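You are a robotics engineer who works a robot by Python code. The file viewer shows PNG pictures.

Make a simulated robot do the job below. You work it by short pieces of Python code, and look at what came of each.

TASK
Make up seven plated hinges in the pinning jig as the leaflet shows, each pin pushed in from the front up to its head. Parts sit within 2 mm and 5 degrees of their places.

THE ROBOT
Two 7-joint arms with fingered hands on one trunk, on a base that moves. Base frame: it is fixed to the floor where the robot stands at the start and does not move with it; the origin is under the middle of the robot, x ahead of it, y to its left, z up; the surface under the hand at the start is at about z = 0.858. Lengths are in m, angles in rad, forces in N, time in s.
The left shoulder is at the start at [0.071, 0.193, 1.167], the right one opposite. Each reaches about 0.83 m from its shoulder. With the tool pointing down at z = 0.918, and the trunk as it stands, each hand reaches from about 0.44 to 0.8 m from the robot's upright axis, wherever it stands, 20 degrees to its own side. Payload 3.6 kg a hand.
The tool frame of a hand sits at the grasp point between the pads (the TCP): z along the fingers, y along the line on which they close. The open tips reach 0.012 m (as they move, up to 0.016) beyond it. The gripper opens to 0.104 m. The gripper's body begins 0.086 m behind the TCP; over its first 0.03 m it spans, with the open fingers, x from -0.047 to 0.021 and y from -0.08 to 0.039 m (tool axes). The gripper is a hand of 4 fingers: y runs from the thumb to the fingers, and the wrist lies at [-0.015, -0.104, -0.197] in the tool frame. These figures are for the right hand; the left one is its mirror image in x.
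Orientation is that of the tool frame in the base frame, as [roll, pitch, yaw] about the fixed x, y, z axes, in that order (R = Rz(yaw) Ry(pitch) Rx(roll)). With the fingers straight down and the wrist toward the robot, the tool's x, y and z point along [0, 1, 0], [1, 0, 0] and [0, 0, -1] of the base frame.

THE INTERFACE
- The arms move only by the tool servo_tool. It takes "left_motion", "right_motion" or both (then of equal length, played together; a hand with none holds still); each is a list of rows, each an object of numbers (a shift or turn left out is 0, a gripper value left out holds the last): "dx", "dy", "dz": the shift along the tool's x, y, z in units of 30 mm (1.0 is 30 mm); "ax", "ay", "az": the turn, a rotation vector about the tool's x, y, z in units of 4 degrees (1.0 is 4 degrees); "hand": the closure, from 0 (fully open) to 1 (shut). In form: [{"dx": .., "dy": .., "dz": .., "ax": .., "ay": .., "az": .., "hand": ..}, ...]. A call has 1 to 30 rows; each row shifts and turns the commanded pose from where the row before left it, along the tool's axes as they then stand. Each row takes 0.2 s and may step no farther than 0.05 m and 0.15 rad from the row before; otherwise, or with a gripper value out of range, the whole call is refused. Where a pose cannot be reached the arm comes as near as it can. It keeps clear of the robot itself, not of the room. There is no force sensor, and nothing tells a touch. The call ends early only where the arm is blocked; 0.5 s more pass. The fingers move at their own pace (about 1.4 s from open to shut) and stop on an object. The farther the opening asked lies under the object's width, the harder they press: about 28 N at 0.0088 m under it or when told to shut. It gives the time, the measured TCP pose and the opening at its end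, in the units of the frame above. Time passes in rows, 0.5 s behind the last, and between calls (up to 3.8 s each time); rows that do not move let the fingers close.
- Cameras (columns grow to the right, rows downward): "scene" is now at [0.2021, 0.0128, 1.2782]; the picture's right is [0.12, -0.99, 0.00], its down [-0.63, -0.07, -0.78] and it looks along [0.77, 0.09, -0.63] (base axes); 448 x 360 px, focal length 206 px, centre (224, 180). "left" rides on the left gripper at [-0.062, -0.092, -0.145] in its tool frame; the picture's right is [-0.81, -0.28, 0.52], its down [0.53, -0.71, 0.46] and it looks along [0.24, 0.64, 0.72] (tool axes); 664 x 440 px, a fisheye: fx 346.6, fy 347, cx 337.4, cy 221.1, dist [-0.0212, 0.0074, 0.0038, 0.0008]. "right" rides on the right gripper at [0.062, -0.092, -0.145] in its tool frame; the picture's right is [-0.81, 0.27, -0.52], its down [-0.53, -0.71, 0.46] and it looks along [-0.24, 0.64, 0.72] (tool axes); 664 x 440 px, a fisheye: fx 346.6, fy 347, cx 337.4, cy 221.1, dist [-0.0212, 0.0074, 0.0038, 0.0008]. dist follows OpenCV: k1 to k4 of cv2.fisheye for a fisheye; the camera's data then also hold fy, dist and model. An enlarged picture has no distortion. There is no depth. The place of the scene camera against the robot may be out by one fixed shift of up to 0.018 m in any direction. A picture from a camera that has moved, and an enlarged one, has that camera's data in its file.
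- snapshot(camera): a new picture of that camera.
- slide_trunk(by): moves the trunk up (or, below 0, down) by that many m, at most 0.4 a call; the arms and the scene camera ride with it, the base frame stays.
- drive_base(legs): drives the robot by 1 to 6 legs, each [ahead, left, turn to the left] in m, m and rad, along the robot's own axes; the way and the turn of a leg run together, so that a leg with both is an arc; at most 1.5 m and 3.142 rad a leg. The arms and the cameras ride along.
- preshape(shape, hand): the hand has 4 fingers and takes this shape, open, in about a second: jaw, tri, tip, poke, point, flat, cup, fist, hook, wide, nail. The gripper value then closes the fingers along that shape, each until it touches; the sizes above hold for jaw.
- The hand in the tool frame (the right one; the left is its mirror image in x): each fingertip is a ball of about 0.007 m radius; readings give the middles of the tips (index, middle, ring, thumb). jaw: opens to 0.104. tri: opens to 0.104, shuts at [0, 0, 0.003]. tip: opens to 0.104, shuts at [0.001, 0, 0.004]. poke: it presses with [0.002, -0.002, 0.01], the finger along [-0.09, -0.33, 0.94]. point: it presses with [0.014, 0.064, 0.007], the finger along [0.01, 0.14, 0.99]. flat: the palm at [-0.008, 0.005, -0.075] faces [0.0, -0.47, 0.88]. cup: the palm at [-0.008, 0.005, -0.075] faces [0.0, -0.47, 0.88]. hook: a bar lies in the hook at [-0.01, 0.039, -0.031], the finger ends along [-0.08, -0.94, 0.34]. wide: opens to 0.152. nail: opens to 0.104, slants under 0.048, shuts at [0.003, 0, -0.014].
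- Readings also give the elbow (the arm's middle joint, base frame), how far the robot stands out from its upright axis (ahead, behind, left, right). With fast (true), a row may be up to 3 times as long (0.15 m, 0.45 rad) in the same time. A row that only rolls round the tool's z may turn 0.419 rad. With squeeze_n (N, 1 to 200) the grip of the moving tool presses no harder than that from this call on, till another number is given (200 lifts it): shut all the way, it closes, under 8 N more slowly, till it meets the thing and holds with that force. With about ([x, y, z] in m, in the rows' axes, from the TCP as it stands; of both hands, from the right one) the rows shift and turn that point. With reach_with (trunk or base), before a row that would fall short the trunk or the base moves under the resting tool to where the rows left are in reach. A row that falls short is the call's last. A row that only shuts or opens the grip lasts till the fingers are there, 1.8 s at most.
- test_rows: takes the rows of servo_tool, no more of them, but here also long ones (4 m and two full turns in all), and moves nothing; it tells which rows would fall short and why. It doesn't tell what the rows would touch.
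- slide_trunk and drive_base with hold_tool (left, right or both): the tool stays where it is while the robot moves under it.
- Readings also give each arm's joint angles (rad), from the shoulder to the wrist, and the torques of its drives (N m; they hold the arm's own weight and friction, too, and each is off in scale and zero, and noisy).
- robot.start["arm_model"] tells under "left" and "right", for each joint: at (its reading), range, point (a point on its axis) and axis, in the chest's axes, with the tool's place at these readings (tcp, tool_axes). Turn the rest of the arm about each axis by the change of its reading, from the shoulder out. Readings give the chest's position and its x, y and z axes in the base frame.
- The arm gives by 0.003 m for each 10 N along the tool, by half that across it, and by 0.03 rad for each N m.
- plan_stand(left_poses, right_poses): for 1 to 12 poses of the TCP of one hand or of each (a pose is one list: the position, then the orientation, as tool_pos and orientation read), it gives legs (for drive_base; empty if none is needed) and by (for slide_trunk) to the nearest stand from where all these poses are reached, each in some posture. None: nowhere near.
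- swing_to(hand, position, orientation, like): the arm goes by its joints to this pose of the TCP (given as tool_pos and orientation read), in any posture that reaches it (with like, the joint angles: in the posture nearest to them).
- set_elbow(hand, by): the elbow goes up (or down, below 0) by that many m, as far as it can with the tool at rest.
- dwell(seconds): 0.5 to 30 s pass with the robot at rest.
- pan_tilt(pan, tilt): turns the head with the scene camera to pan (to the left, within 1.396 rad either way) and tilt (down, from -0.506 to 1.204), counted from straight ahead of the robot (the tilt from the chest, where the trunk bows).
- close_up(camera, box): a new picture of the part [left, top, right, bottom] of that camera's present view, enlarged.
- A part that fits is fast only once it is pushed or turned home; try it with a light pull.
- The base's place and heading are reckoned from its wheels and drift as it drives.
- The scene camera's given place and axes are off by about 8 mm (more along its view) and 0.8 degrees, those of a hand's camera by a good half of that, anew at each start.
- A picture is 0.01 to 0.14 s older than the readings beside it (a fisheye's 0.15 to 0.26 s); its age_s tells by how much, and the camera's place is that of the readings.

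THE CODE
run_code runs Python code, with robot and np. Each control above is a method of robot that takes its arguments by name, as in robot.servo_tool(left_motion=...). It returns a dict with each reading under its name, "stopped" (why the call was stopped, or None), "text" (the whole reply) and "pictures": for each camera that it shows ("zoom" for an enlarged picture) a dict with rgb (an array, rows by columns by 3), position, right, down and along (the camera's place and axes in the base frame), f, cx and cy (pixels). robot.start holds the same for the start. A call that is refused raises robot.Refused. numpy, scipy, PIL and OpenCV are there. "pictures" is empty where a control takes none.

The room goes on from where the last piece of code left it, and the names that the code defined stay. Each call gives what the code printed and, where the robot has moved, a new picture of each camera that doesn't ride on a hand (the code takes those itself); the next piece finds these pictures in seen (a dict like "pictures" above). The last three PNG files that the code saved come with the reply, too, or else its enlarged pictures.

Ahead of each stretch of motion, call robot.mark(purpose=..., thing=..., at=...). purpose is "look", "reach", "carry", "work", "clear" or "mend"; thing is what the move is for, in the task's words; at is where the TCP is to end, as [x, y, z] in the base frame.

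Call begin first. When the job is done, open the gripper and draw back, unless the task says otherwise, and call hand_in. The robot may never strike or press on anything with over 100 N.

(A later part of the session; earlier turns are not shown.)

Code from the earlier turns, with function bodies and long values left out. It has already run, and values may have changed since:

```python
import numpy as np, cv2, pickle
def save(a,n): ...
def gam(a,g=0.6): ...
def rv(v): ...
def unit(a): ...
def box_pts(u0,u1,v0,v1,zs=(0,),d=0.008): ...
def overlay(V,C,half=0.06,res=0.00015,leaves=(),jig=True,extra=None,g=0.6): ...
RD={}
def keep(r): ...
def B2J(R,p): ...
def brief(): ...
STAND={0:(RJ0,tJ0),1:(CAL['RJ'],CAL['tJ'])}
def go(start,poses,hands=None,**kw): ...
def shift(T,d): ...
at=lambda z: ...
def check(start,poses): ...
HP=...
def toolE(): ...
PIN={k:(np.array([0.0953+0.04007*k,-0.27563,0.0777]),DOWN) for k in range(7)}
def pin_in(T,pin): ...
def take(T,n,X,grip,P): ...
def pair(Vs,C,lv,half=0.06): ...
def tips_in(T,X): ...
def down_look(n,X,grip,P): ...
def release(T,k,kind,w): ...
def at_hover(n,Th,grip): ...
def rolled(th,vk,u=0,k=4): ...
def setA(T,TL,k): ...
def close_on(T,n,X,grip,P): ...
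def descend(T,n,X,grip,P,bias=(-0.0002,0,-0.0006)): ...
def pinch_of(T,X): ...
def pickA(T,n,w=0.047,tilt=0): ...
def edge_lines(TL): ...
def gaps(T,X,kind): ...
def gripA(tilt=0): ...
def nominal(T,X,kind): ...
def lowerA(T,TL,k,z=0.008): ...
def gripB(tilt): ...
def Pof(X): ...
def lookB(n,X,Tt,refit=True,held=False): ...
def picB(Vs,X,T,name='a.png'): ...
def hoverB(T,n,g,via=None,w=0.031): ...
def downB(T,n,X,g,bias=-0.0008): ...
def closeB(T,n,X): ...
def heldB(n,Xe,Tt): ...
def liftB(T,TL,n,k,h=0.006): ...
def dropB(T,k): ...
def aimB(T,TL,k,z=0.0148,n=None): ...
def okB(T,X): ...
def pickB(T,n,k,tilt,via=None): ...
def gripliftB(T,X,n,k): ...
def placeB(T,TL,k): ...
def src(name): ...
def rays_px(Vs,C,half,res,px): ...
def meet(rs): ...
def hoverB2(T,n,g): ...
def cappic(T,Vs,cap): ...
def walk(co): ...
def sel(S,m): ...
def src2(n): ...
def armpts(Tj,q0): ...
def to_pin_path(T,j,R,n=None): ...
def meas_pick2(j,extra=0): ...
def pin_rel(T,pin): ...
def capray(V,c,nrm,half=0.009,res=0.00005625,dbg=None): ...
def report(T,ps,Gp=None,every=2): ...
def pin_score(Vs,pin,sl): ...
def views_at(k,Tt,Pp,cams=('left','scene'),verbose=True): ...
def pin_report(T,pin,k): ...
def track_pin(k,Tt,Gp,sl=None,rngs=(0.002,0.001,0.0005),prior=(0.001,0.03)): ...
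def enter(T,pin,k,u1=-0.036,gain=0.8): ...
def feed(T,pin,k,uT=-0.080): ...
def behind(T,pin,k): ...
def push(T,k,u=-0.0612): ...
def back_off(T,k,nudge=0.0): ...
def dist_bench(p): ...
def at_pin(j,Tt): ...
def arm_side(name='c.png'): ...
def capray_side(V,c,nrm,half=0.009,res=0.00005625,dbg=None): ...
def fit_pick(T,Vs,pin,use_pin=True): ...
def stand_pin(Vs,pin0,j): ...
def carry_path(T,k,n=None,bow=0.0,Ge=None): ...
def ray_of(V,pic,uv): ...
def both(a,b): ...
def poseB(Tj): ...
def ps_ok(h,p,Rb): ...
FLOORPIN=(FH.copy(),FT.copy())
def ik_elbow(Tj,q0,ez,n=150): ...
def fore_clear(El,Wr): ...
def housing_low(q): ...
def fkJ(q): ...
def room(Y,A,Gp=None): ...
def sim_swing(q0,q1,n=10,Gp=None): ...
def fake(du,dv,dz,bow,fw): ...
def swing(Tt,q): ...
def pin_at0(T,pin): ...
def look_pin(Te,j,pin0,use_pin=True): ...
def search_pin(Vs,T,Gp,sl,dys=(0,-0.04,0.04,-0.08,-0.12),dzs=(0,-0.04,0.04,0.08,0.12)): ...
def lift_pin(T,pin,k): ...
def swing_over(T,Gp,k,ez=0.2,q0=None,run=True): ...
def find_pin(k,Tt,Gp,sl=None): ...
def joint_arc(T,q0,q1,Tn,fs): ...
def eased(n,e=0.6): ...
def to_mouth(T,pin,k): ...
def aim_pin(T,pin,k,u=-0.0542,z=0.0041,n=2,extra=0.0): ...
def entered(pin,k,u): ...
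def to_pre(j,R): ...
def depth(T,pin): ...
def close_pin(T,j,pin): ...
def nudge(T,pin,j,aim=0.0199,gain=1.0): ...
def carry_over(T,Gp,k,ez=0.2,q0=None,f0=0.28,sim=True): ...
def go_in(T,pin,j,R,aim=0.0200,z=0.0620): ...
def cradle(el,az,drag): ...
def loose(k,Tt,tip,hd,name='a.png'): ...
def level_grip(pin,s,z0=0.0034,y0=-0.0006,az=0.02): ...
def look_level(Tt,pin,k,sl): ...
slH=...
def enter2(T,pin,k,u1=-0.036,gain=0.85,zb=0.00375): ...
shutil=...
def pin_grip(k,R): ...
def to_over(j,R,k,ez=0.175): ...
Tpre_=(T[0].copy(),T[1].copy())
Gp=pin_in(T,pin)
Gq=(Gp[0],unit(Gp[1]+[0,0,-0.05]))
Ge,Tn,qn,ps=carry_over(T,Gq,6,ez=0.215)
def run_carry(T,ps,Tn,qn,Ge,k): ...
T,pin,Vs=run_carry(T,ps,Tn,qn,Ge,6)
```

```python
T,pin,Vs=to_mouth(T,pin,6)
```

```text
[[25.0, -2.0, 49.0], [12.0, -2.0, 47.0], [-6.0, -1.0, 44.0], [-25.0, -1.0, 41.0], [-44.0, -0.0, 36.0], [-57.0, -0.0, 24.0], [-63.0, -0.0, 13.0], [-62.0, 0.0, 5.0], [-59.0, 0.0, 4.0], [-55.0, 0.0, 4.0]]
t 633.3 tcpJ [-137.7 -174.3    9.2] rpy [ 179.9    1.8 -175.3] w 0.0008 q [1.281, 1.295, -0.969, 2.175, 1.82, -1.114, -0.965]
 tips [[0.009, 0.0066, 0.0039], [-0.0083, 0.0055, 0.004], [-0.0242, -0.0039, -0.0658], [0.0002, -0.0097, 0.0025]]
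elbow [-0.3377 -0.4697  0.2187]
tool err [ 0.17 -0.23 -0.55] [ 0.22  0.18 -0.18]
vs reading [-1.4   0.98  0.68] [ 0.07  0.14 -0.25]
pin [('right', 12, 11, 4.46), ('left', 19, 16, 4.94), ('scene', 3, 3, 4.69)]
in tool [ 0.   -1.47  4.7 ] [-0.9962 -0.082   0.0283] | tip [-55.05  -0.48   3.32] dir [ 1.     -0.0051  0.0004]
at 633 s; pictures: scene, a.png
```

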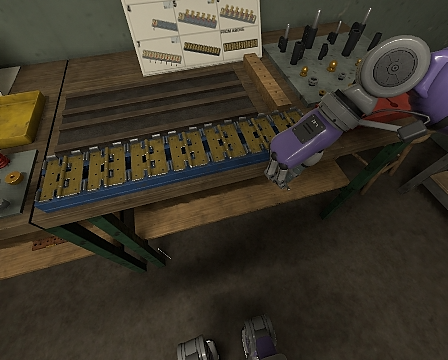

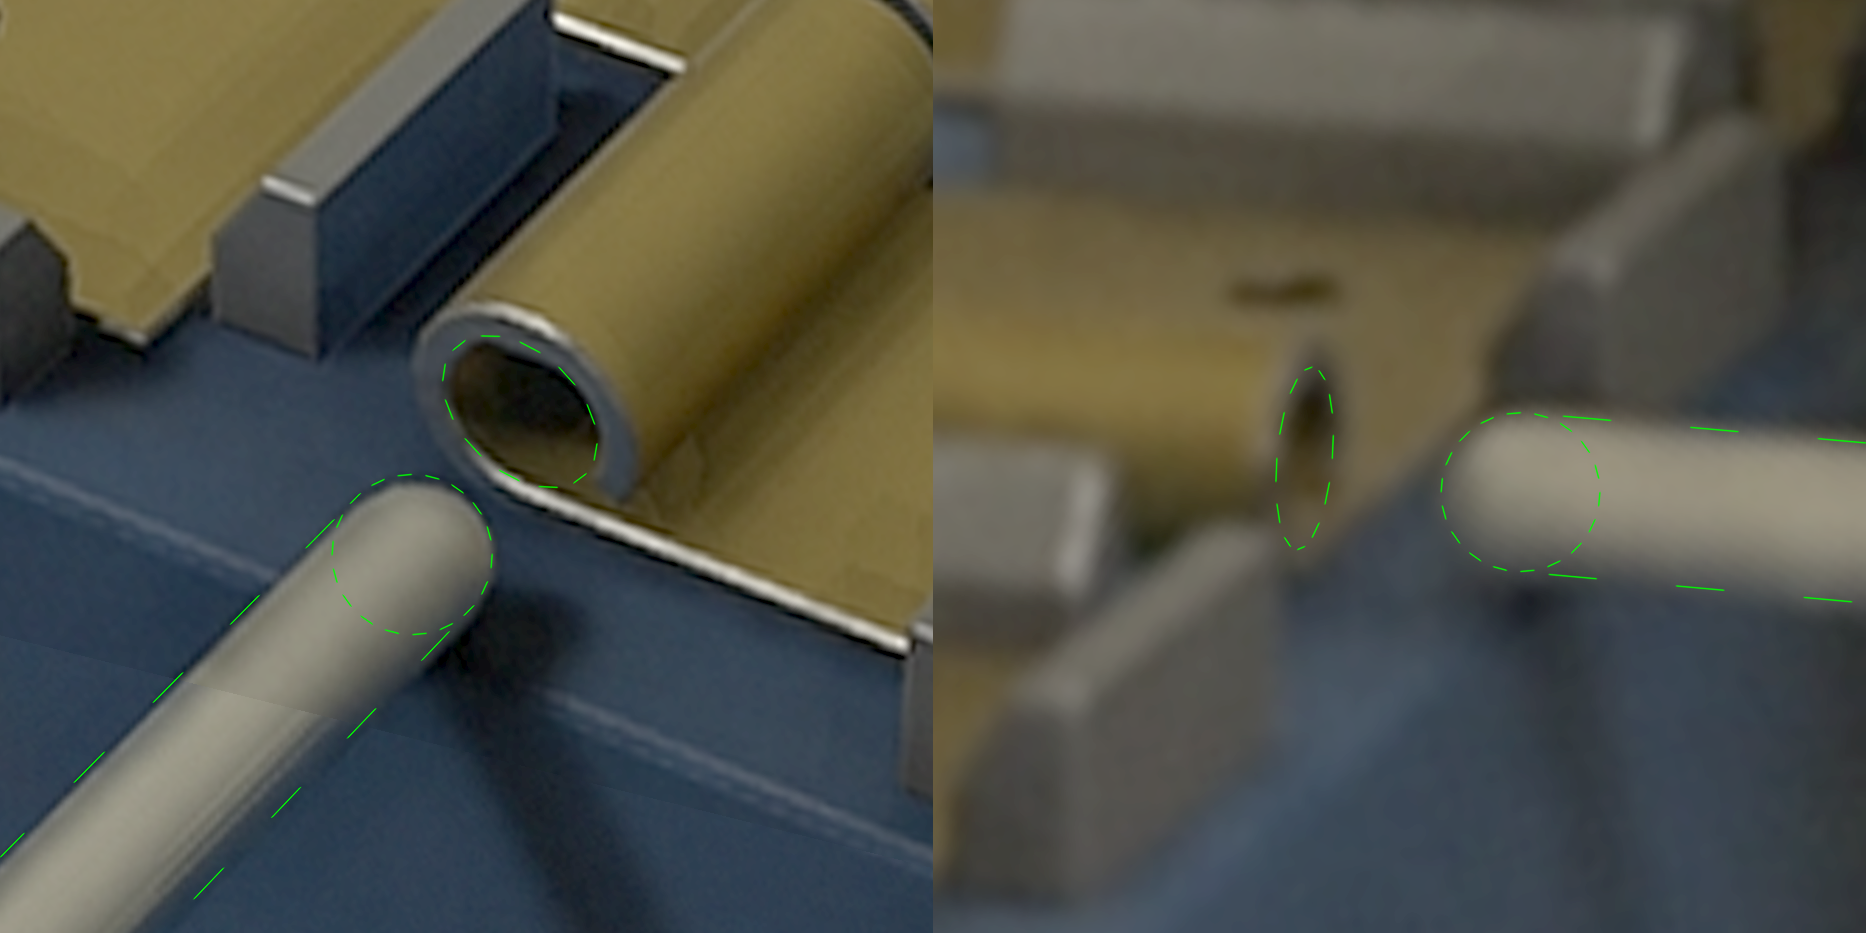

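```python
T,pin,Vs=enter(T,pin,6); ok=entered(pin,6,-0.036); print(ok)
if ok:
    shutil.copy('a.png','b.png')
    T,pin,Vs=feed(T,pin,6)
```

```text
t 635.0 tcpJ [-118.6 -172.2   10.1] rpy [ 179.9    1.9 -174.9] w 0.0008 q [1.307, 1.236, -0.962, 2.103, 1.822, -1.164, -0.983]
 tips [[0.009, 0.0066, 0.0039], [-0.0083, 0.0055, 0.004], [-0.0242, -0.0039, -0.0658], [0.0002, -0.0097, 0.0025]]
tool err [-0.21  0.59  0.28] [ 0.06 -0.04  0.23]
vs reading [-1.64 -0.58  0.43] [ 0.12  0.18 -0.13]
pin [('right', 3, 3, 4.84), ('left', 13, 12, 4.99), ('scene', 3, 3, 4.79)]
in tool [ 0.   -1.54  4.5 ] [-0.9962 -0.0815  0.0303] | tip [-36.2    0.79   4.04] dir [ 1.      0.0044 -0.0013]
A in nest [ 0.17 -0.05 -0.06] [ 0.18  0.14 -0.03]
B in nest [ 0.04 -0.08 -0.17] [-0.2   0.07 -0.19]
True
t 637.3 tcpJ [ -79.3 -173.6   10.6] rpy [ 179.9    1.9 -174.9] w 0.0008 q [1.384, 1.127, -0.988, 1.944, 1.822, -1.232, -1.023]
 tips [[0.009, 0.0066, 0.0039], [-0.0083, 0.0055, 0.004], [-0.0242, -0.0039, -0.0658], [0.0002, -0.0097, 0.0025]]
tool err [0.18 0.57 0.31] [-0.05 -0.05 -0.04]
vs reading [-0.52  0.88 -0.06] [ 0.07  0.13 -0.17]
pin [('right', 3, 3, 4.59), ('left', 4, 3, 5.01), ('scene', 3, 3, 4.69)]
in tool [ 0.   -1.55  4.44] [-0.9962 -0.0822  0.0279] | tip [4.23 0.72 4.4 ] dir [1.     0.003  0.0019]
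A in nest [ 0.22  0.   -0.15] [ 0.    0.11 -0.13]
B in nest [ 0.12 -0.22 -0.1 ] [-0.34  0.09  0.03]
at 637 s; pictures: scene, b.png, a.png
```

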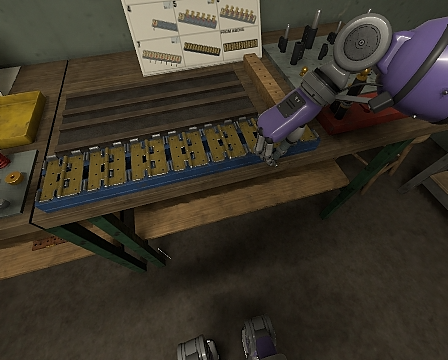

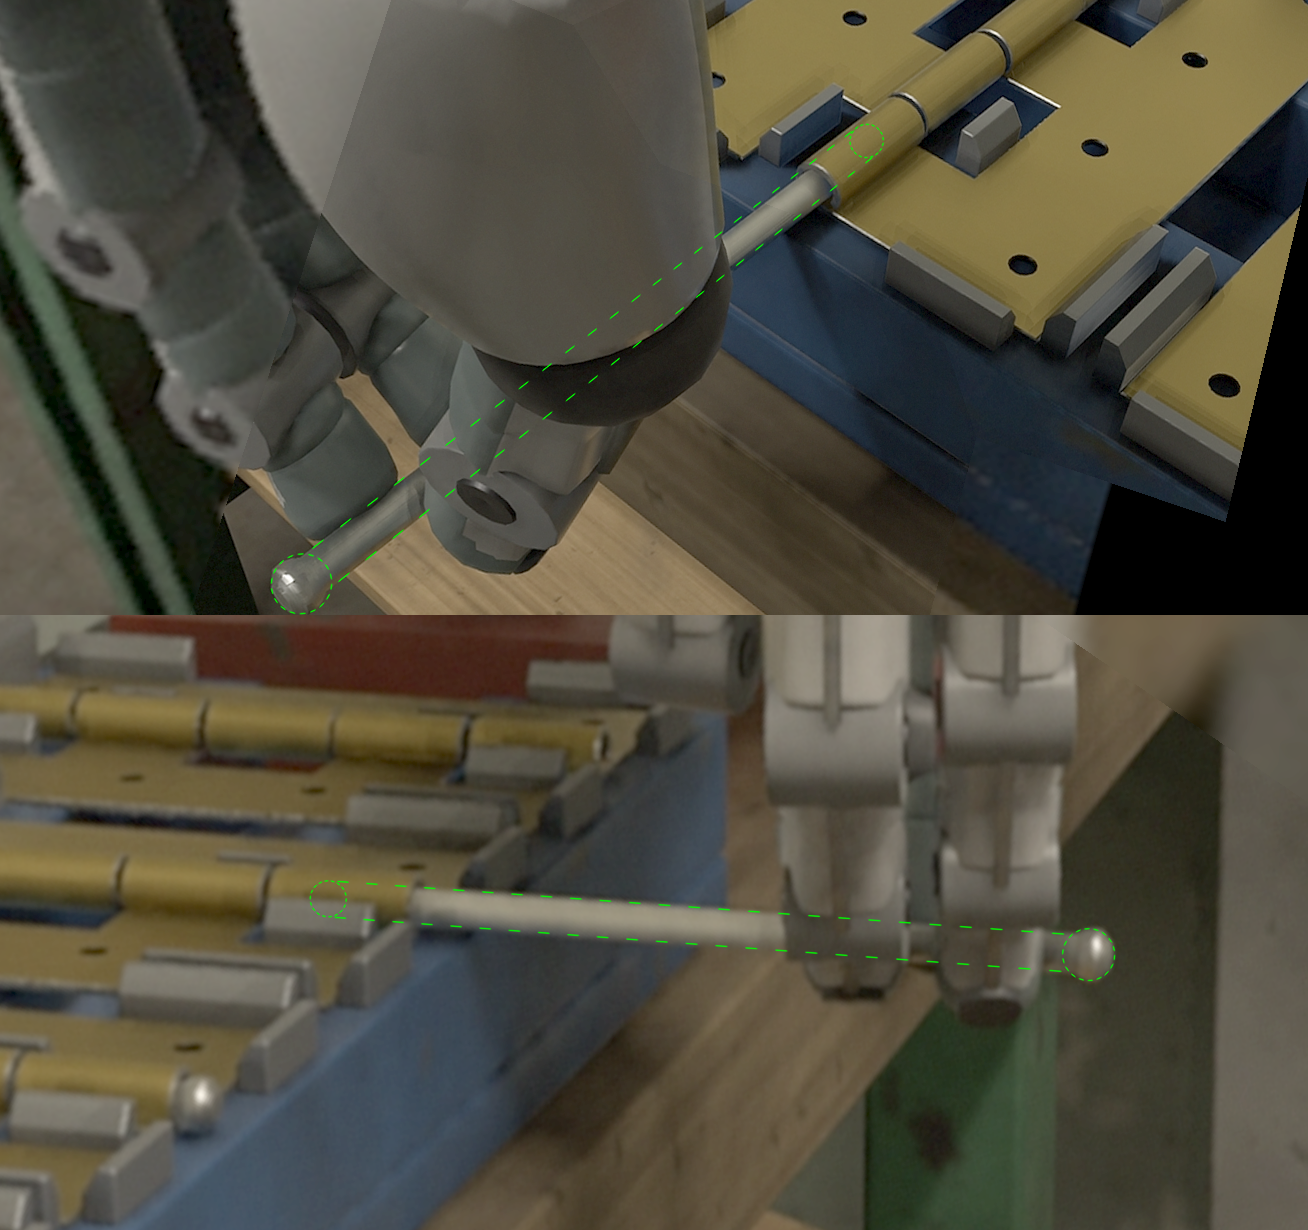

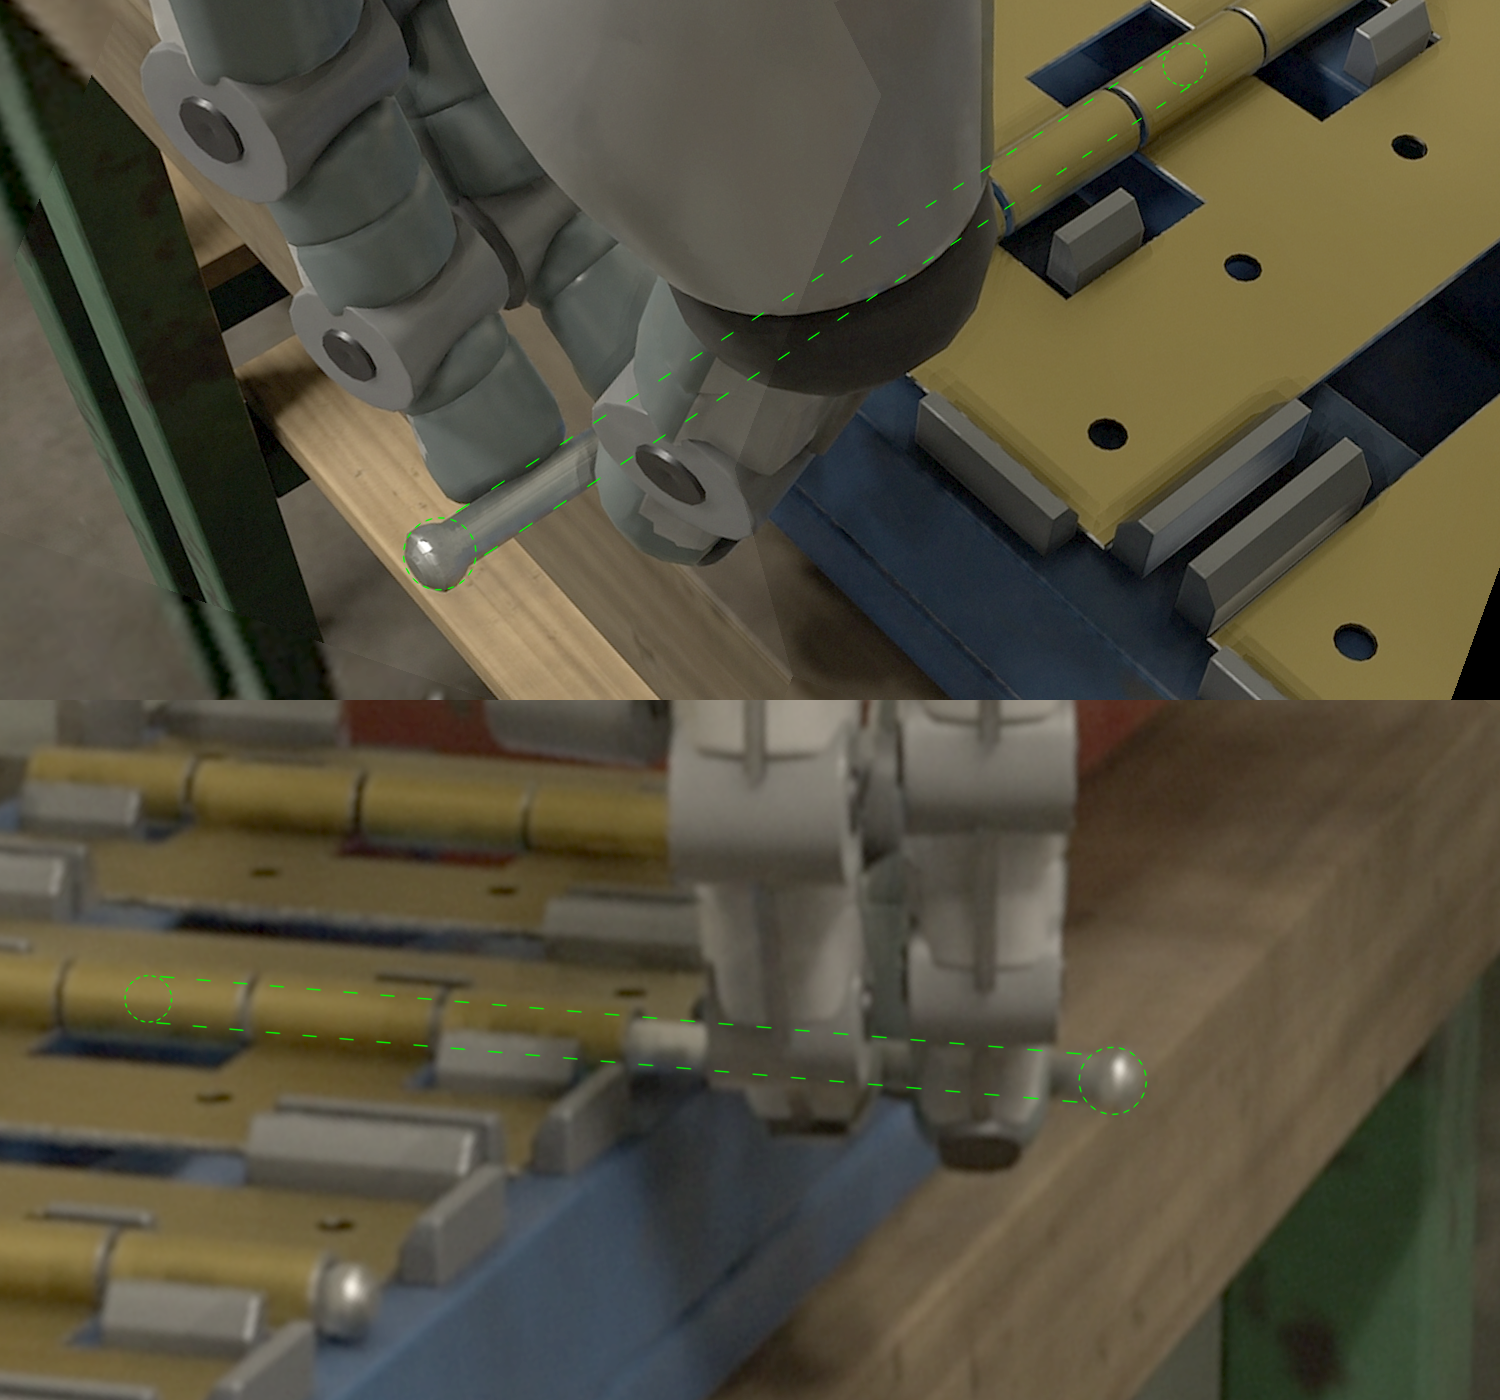

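```python
T,head,Vs=behind(T,pin,6)
```

```text
t 640.8 tcpJ [-120.5 -179.1   11.3] rpy [ 179.9    1.9 -174.9] w 0.0 q [1.309, 1.258, -0.967, 2.107, 1.84, -1.157, -1.002]
 tips [[0.0087, 0.0049, 0.0042], [-0.0088, 0.0037, 0.0029], [-0.0251, -0.0071, -0.0591], [0.0, -0.0029, 0.001]]
tool err [ 0.14 -0.67  0.31] [ 0.13  0.11 -0.  ]
vs reading [-2.7   0.48  0.92] [ 0.2   0.24 -0.18]
tips [[-132.1, 0.3, 5.9], [-114.6, 0.5, 7.7], [-122.8, -6.8, 9.3]] head [-102.8    0.     3.7]
at 641 s; pictures: scene, a.png
```

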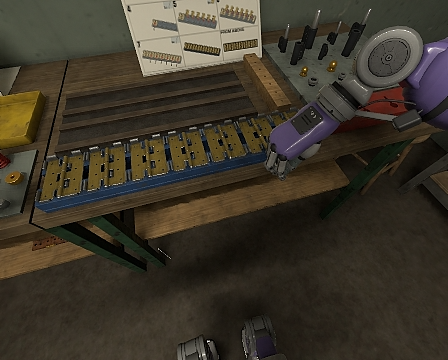

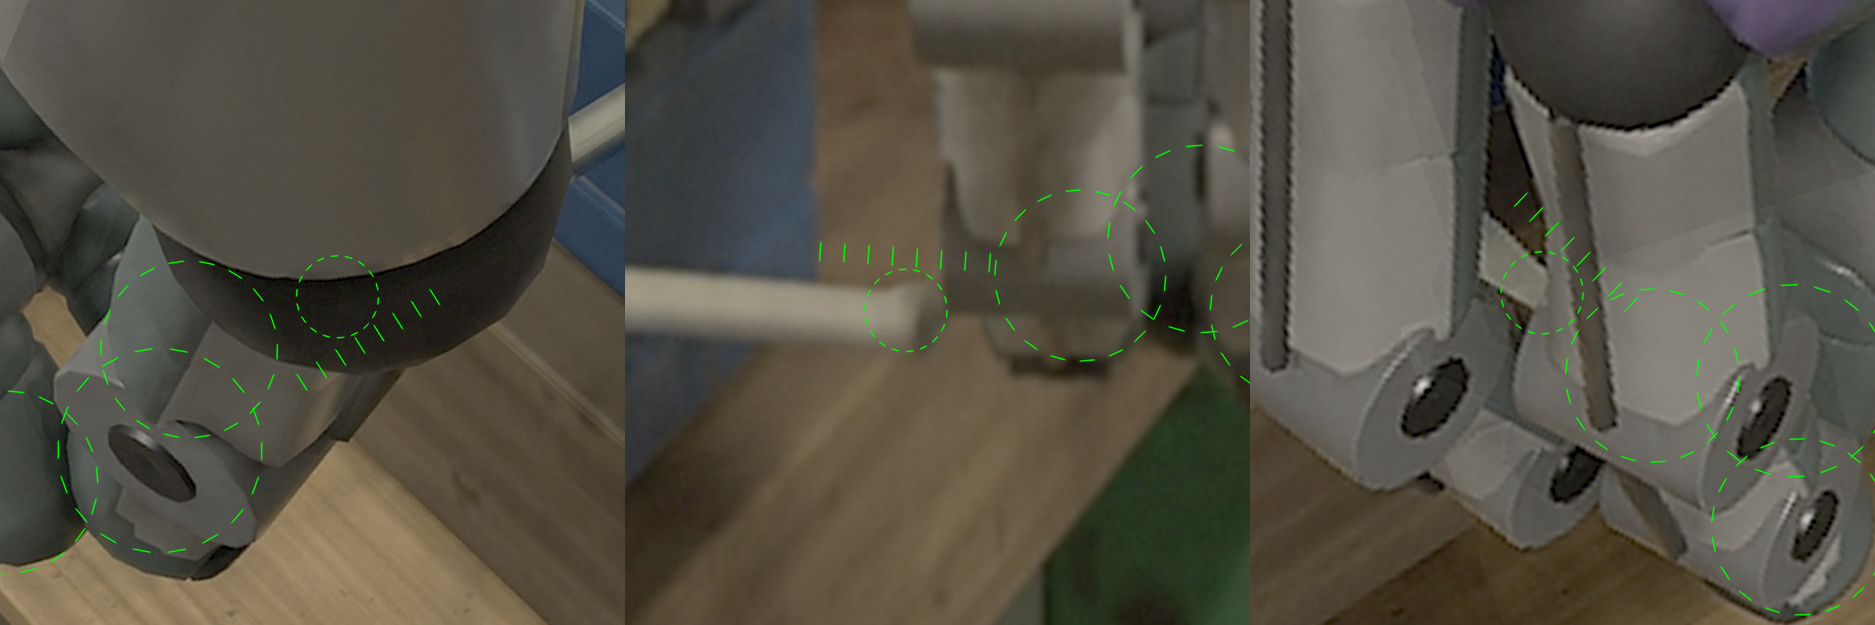

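```python
MID=np.array([-0.0086,0.0034,0.0034])
T,Vs=push(T,6,-0.0606)
```

```text
t 643.4 tcpJ [ -69.2 -180.    11.5] rpy [-180.     1.6 -174.8] w 0.0 q [1.377, 1.107, -0.96, 1.897, 1.827, -1.269, -1.047]
 tips [[0.0087, 0.0049, 0.0042], [-0.0088, 0.0037, 0.0029], [-0.0253, -0.004, -0.0666], [0.0, -0.0029, 0.001]]
[12.26, 5.57, 8.72, 0.5, -0.26, 1.25, -0.14]
tool err [-2.37  0.44 -0.17] [-0.14 -0.02  0.16]
vs reading [-2.15  1.33  0.12] [ 0.21  0.01 -0.18]
tips [[-80.3, 0.1, 5.3], [-62.8, 0.5, 7.1], [-71.1, -6.9, 8.8]] ball [-63.    0.2   6.6]
A in nest [ 0.38  0.13 -0.16] [ 0.07  0.06 -0.27]
B in nest [ 0.2  -0.23 -0.29] [-0.27  0.03  0.04]
at 644 s; pictures: scene, a.png
```

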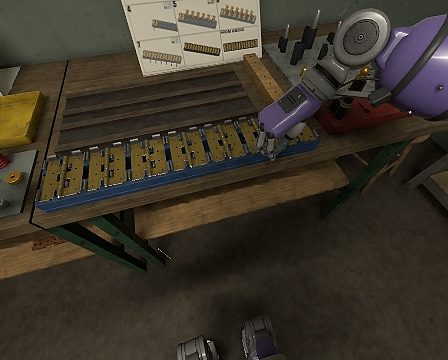

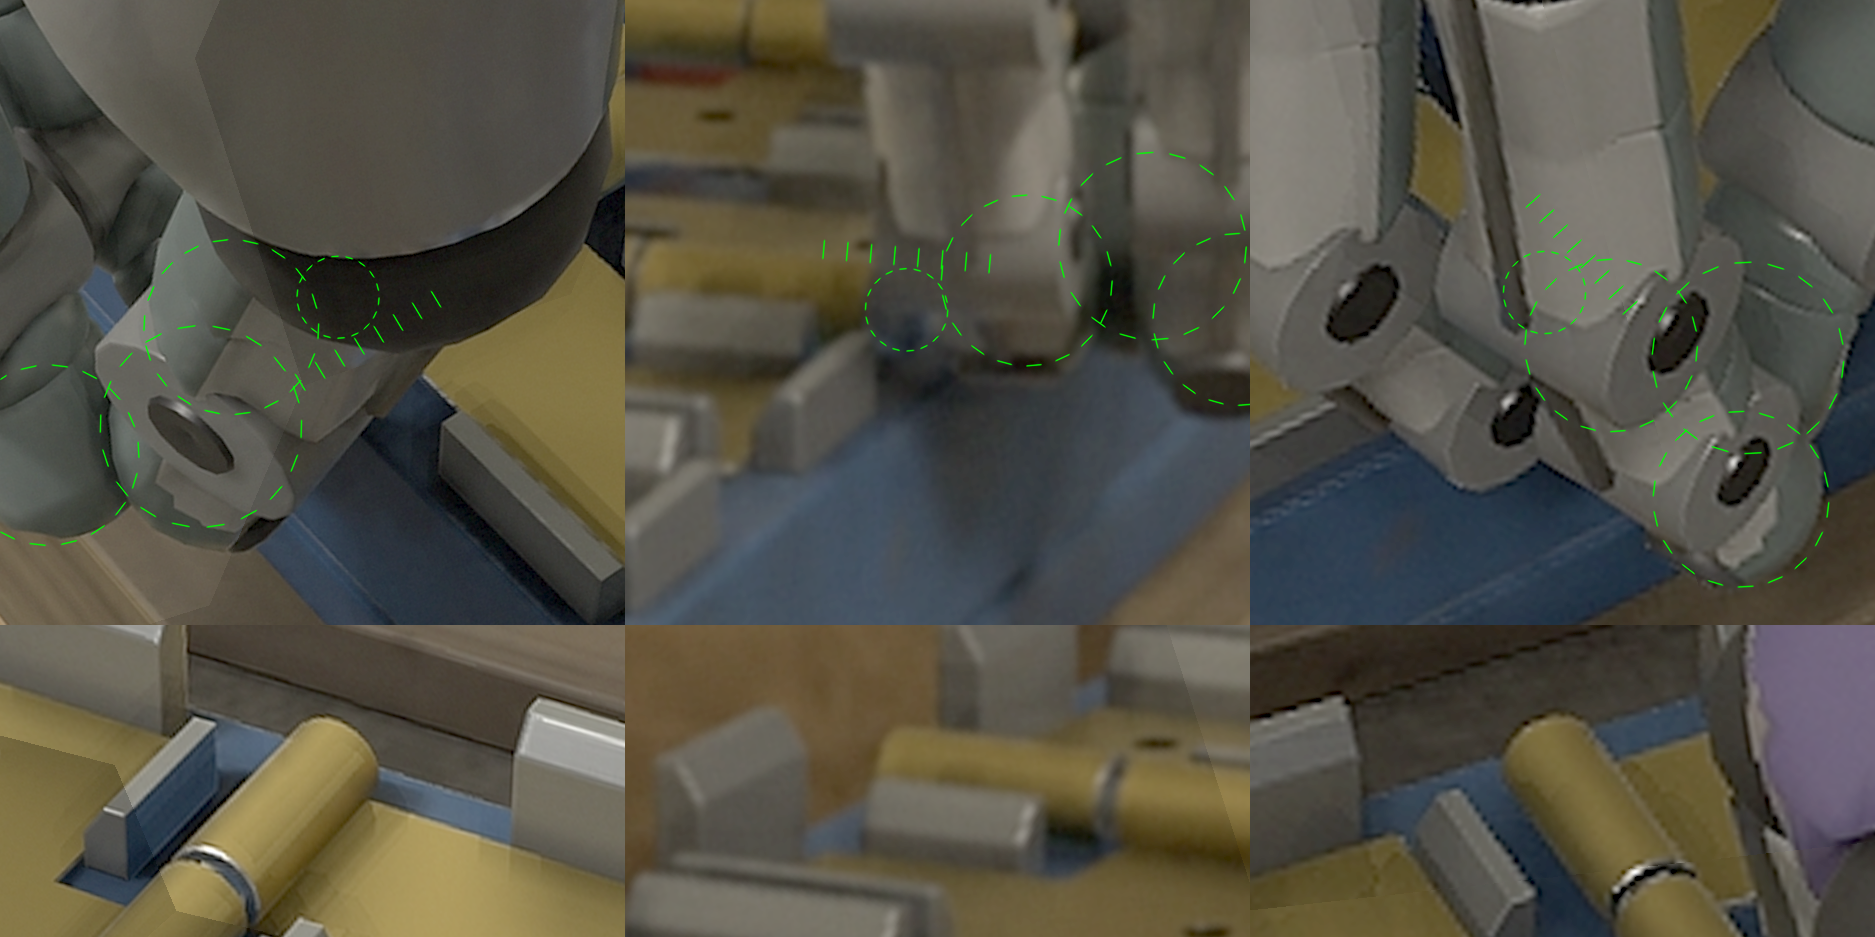

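```python
T,Vs=back_off(T,6,0)
```

```text
t 645.1 tcpJ [ -80.7 -191.3   53.8] rpy [ 179.9    1.7 -174.9] w 0.0233 q [1.417, 1.175, -0.901, 1.962, 1.899, -1.326, -1.007]
 tips [[0.0095, 0.0192, 0.0043], [-0.0097, 0.0205, 0.0042], [-0.0245, -0.0066, -0.0547], [0.0004, -0.0209, 0.0032]]
tool err [ 2.34  0.21 -1.03] [ 0.08 -0.13 -0.08]
vs reading [-2.28  0.8  -1.14] [ 0.1  -0.08 -0.15]
A in nest [ 0.39  0.16 -0.15] [ 0.08  0.13 -0.32]
B in nest [ 0.19 -0.23 -0.19] [-0.33  0.09  0.02]
at 645 s; pictures: scene, a.png
```

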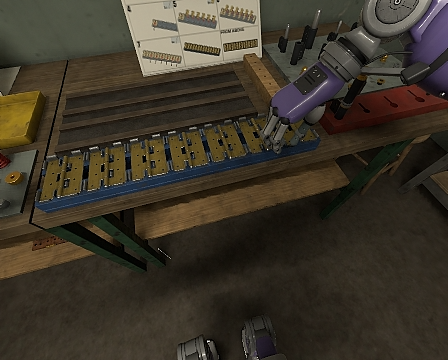

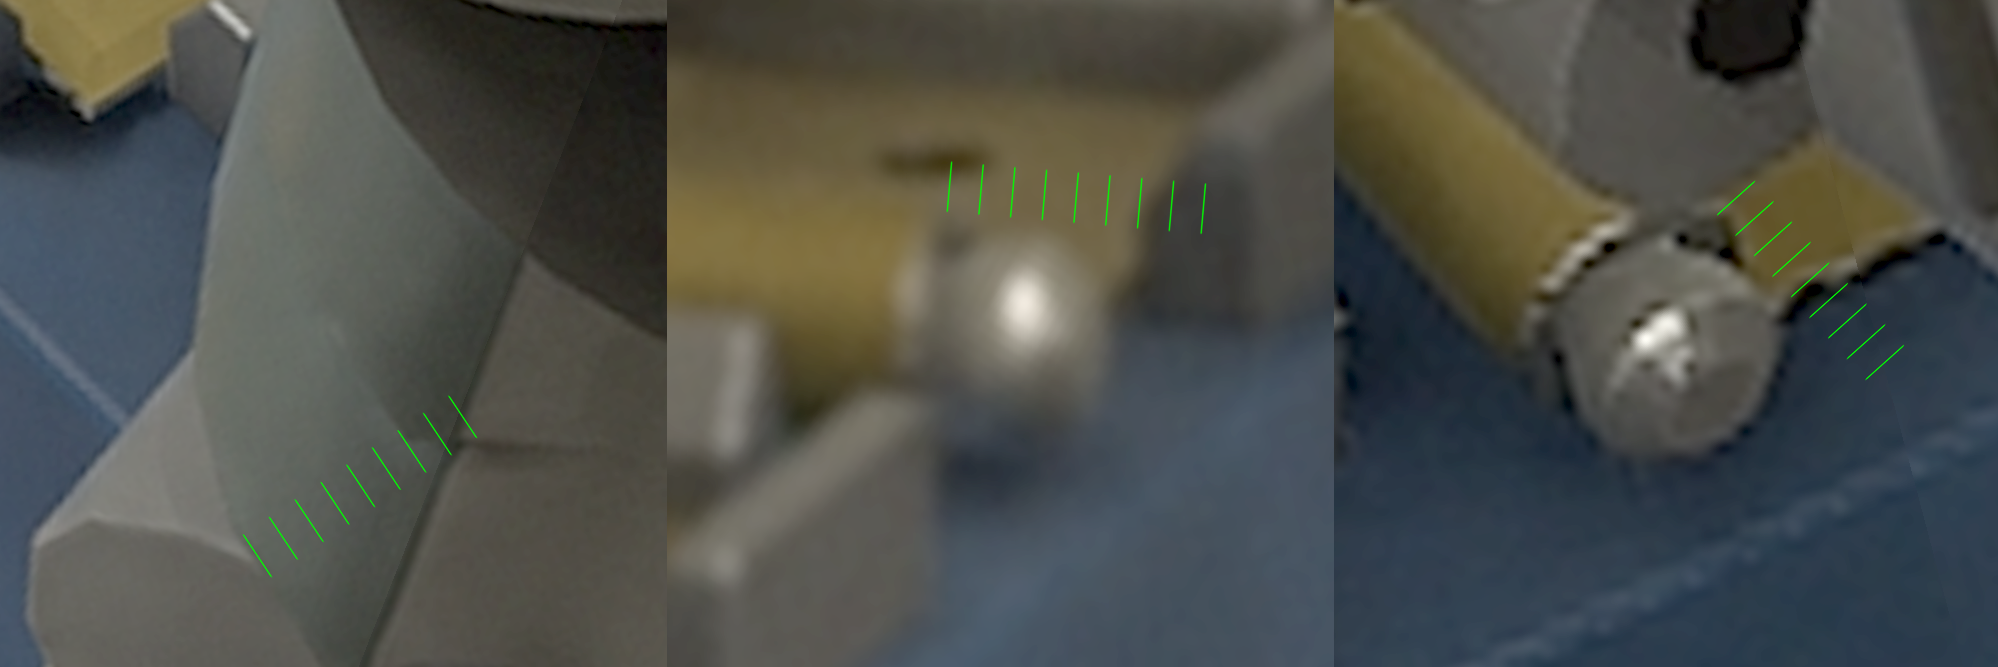

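```python
for k_ in RD:
    if k_ not in ('text',): print(k_,RD[k_])
print(FLOORPIN, STAND)
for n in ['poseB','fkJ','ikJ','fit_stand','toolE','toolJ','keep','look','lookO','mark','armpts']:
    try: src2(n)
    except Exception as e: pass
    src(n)
r=robot.close_up(camera='scene',box=[60,190,260,350]); z=r['pictures']['zoom']; print(z['rgb'].shape); save(gam(z['rgb']),'a.png')
r=robot.snapshot(camera='left'); save(gam(r['pictures']['left']['rgb']),'b.png')
r=robot.snapshot(camera='right'); save(gam(r['pictures']['right']['rgb']),'c.png')
```

```text
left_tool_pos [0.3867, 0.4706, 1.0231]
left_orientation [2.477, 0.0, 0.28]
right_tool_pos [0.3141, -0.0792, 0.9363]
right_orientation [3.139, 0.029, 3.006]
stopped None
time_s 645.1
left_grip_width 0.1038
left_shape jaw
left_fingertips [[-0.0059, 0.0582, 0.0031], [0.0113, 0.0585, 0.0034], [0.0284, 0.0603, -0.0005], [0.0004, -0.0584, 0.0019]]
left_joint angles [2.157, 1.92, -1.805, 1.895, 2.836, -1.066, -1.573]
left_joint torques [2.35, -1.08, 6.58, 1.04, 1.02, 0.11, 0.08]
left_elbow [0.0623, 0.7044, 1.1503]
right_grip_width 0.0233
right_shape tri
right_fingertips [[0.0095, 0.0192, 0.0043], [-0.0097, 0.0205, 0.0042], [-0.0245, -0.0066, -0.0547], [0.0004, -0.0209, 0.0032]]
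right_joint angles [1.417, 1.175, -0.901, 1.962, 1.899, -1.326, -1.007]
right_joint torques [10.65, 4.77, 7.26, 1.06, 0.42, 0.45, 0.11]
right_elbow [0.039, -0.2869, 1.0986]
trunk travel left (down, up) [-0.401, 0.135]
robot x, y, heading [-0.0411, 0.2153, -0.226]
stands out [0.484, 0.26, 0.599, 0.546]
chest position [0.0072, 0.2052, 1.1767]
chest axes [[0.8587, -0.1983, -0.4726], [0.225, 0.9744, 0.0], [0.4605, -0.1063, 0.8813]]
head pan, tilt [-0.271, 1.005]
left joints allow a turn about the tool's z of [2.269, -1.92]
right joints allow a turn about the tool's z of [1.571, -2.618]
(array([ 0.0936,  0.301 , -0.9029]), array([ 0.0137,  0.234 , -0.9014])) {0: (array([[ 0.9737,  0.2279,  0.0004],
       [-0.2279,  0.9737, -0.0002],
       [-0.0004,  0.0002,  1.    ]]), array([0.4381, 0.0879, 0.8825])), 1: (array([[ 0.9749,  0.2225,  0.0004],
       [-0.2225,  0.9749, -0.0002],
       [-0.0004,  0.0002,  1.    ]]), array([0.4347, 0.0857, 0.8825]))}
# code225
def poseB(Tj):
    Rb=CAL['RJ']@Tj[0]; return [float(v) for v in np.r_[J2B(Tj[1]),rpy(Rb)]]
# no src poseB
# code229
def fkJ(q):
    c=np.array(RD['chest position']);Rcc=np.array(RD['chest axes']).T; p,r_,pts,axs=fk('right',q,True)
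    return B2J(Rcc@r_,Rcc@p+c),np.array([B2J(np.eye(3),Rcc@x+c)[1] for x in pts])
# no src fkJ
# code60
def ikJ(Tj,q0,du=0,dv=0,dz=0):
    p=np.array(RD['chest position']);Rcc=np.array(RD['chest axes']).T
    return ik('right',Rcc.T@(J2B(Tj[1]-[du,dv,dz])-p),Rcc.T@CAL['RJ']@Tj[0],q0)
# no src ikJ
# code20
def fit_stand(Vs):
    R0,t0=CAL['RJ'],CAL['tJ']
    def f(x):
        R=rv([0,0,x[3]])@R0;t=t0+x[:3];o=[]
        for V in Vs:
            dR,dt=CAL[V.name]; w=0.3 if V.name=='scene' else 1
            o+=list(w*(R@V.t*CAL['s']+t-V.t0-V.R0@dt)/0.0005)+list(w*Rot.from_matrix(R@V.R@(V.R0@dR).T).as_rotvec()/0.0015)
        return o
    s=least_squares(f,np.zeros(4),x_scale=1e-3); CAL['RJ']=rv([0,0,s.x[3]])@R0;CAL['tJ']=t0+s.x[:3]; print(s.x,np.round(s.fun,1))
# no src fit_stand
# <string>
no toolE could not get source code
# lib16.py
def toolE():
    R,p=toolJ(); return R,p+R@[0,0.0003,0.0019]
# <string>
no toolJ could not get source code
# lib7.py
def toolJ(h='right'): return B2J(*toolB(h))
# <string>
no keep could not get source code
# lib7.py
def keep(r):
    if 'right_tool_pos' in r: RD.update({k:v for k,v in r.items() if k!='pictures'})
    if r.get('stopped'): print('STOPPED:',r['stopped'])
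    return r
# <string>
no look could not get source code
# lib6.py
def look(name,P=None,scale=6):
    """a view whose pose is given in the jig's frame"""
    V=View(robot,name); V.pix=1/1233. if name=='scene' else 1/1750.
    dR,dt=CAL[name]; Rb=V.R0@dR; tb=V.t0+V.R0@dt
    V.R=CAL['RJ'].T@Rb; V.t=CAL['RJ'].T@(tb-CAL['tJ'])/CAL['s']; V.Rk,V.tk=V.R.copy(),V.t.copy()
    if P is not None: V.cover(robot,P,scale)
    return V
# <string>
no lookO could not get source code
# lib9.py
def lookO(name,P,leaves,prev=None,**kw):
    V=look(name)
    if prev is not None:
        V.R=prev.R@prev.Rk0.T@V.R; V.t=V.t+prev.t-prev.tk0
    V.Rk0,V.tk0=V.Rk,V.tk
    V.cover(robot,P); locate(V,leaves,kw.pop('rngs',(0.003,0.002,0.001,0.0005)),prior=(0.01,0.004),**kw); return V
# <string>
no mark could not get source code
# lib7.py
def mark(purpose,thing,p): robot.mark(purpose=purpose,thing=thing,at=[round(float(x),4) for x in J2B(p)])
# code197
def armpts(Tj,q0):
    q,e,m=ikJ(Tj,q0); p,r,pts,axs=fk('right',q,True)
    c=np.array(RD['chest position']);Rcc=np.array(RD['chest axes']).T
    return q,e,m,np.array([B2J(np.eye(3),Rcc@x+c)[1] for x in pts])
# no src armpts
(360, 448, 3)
at 645 s; pictures: a.png, b.png, c.png
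```

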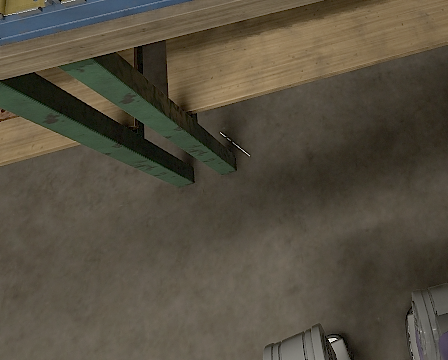

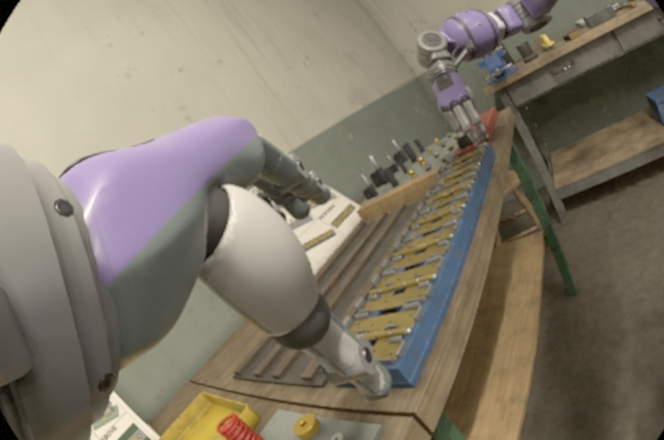

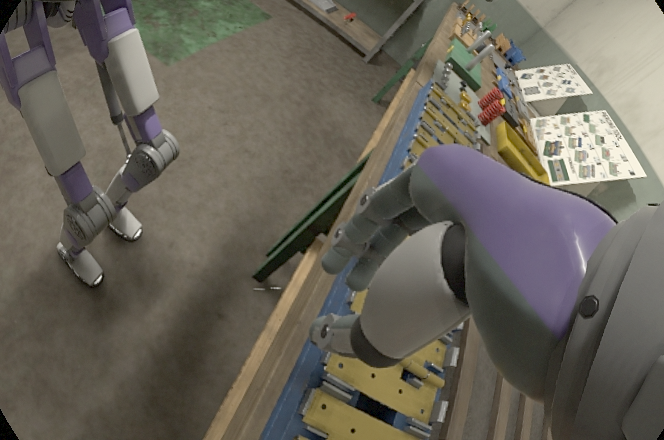

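```python
zf=B2J(np.eye(3),np.array([0.55,0.33,0.0]))[1][2]; print('floor',zf)
Cf=np.array([0.04,0.265,zf])
Pf=box_pts(-0.08,0.16,0.17,0.38,(zf,zf+0.1))
VR_,VS_=Vs[0],Vs[2]
for X in (VR_,VS_): X.cover(robot,Pf,6)
def grid_floor(c,n=3,st=0.05):
    A=[];B=[]
    for i in range(-n,n+1):
        for j in range(-n,n+1):
            p=np.array([round(c[0]/st)*st+i*st,round(c[1]/st)*st+j*st,zf]); A+=[p-[0.003,0,0],p-[0,0.003,0]];B+=[p+[0.003,0,0],p+[0,0.003,0]]
    return np.array(A),np.array(B)
save(np.hstack([overlay(X,Cf,0.12,0.00027,jig=False,g=0.45,extra=grid_floor(Cf)) for X in (VR_,VS_)]),'a.png')
print(VR_.t,VS_.t)
```

```text
floor -0.8853618633340421
[-0.144  -0.285   0.1958] [-0.3207  0.0032  0.3572]
at 645 s; pictures: a.png
```

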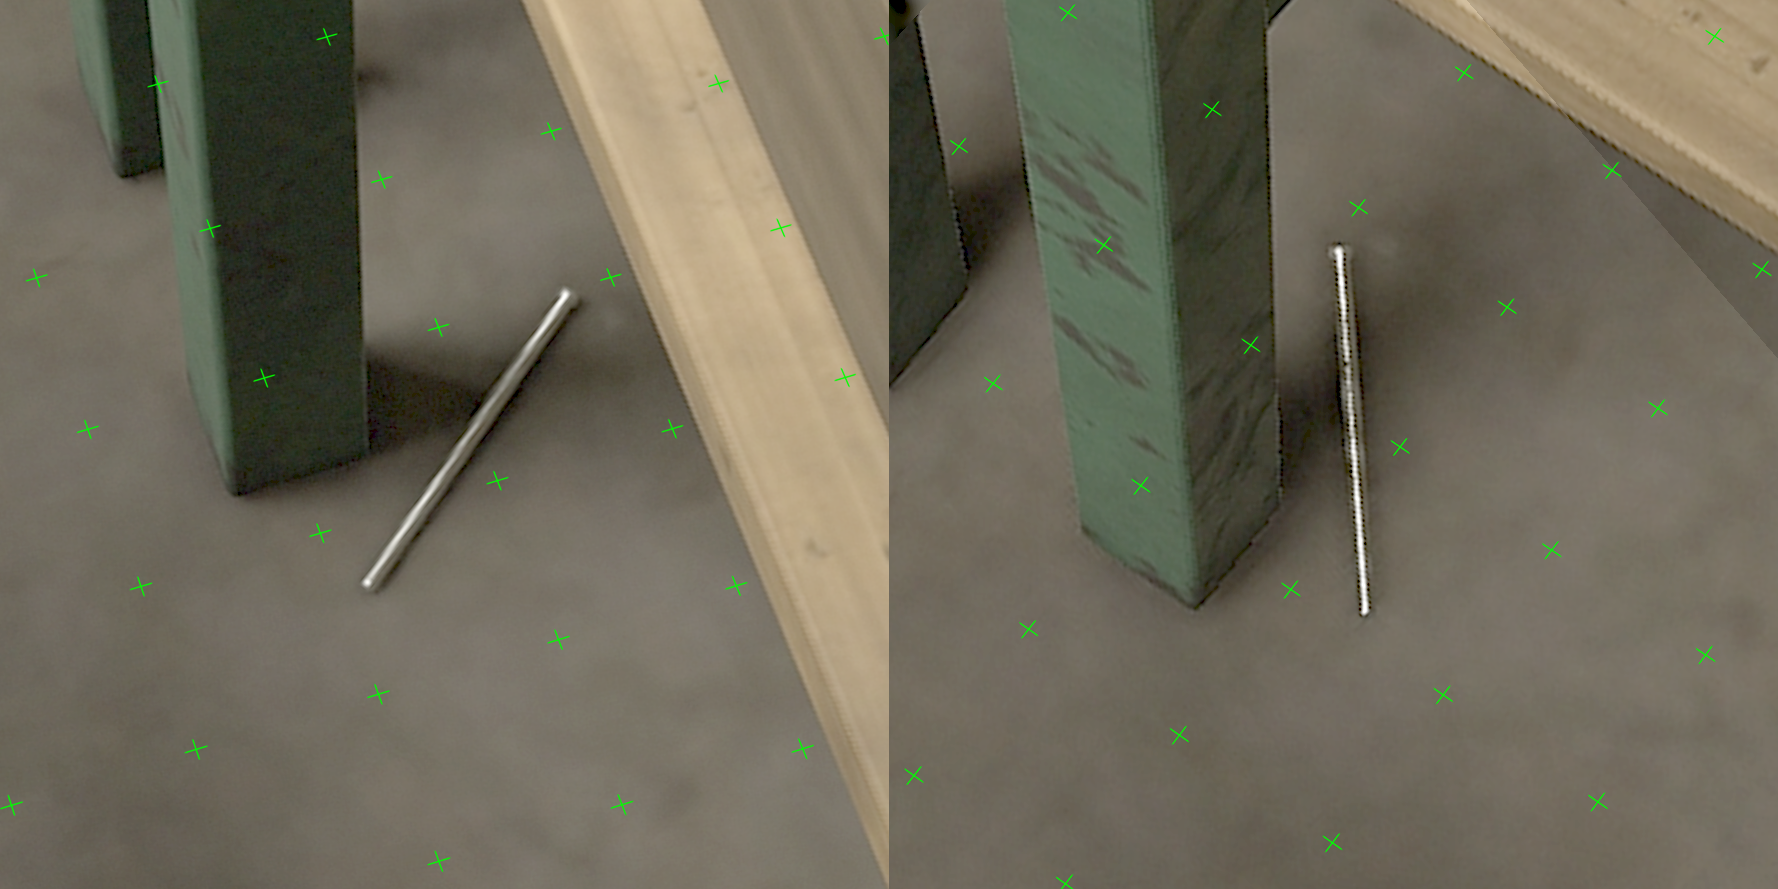

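```python
W_=889
feat={'head':((569,297),(1340-W_,252),0.0033),'tip':((370,585),(1365-W_,610),0.0024),'legFR':((234,496),(1197-W_,610),0),'legBR':((370,456),(1283-W_,507),0),'legFL':((188,380),(1080-W_,529),0),'leg2FR':((121,180),None,0),'leg2BR':(None,(969-W_,288),0)}
FL={}
for n,(a_,b_,h_) in feat.items():
    rs=rays_px([VR_,VS_],Cf,0.12,0.00027,[a_,b_]); o=[(o_+d_*(zf+h_-o_[2])/d_[2]) for o_,d_ in rs]; FL[n]=np.mean(o,0)
    print(n,[(x[:2]*1000).round(1).tolist() for x in o],(meet(rs)[0]*1000).round(1) if len(rs)==2 else '')
print(np.linalg.norm(FL['head']-FL['tip']),np.degrees(np.arctan2(*(FL['head']-FL['tip'])[[1,0]])))
def Rdown(az,lean_y=0,lean_x=0):
    """tool z down, its y at this azimuth (J); lean_y: top toward -x; lean_x: top toward +y"""
    a=np.radians(az); y=np.array([np.cos(a),np.sin(a),0]); z=np.array([0,0,-1.]); R=np.c_[np.cross(y,z),y,z]
    return R@rv([0,np.radians(lean_y),0])@rv([np.radians(lean_x),0,0])
def stand_for(poses):
    r=robot.plan_stand(right_poses=[poseB(X) for X in poses]); return r
P=np.array([0.018,0.238,zf+0.0105])
for ly,lx in ((0,0),(15,0),(15,10),(0,15)):
    R_=Rdown(-20,ly,lx); print(ly,lx,((R_@HP[0,:3]+P)*1000).round(0),stand_for([(R_,P)])['text'])
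for dz in (0.0,-0.01,-0.02,-0.03):
    print(dz,stand_for([(Rdown(-20,0,0),np.array([-0.10,0.14,zf+0.0+dz]))])['text'])
```

```text
head [[86.4, 295.8], [85.2, 295.5]] [  86.   295.9 -882.8]
tip [[7.6, 229.8], [6.3, 230.0]] [   7.4  230.6 -885.3]
legFR [[-18.5, 267.8], [-19.4, 266.7]] [ -19.2  266.6 -883.5]
legBR [[19.9, 267.8], [17.5, 265.3]] [  18.   265.1 -881.6]
legFL [[-19.8, 305.8], [-19.5, 305.7]] [ -19.8  305.5 -884.6]
leg2FR [[-18.9, 372.7]] 
leg2BR [[18.2, 372.0]] 
0.10270036740902186 39.79504985957293
0 0 [ -85.  259. -678.] legs: [[0.15, 0.3, 0.0], [0.0, 0.0, 0.524]]
by: -0.4
15 0 [-102.  212. -688.] legs: None
by: None
15 10 [ -70.  196. -674.] legs: [[0.15, 0.225, 0.0], [0.0, 0.0, 0.524]]
by: -0.4
0 15 [ -34.  241. -658.] legs: [[0.15, 0.3, 0.0], [0.0, 0.0, 0.524]]
by: -0.4
0.0 legs: None
by: None
-0.01 legs: None
by: None
-0.02 legs: None
by: None
-0.03 legs: None
by: None
at 645 s; pictures: scene
```

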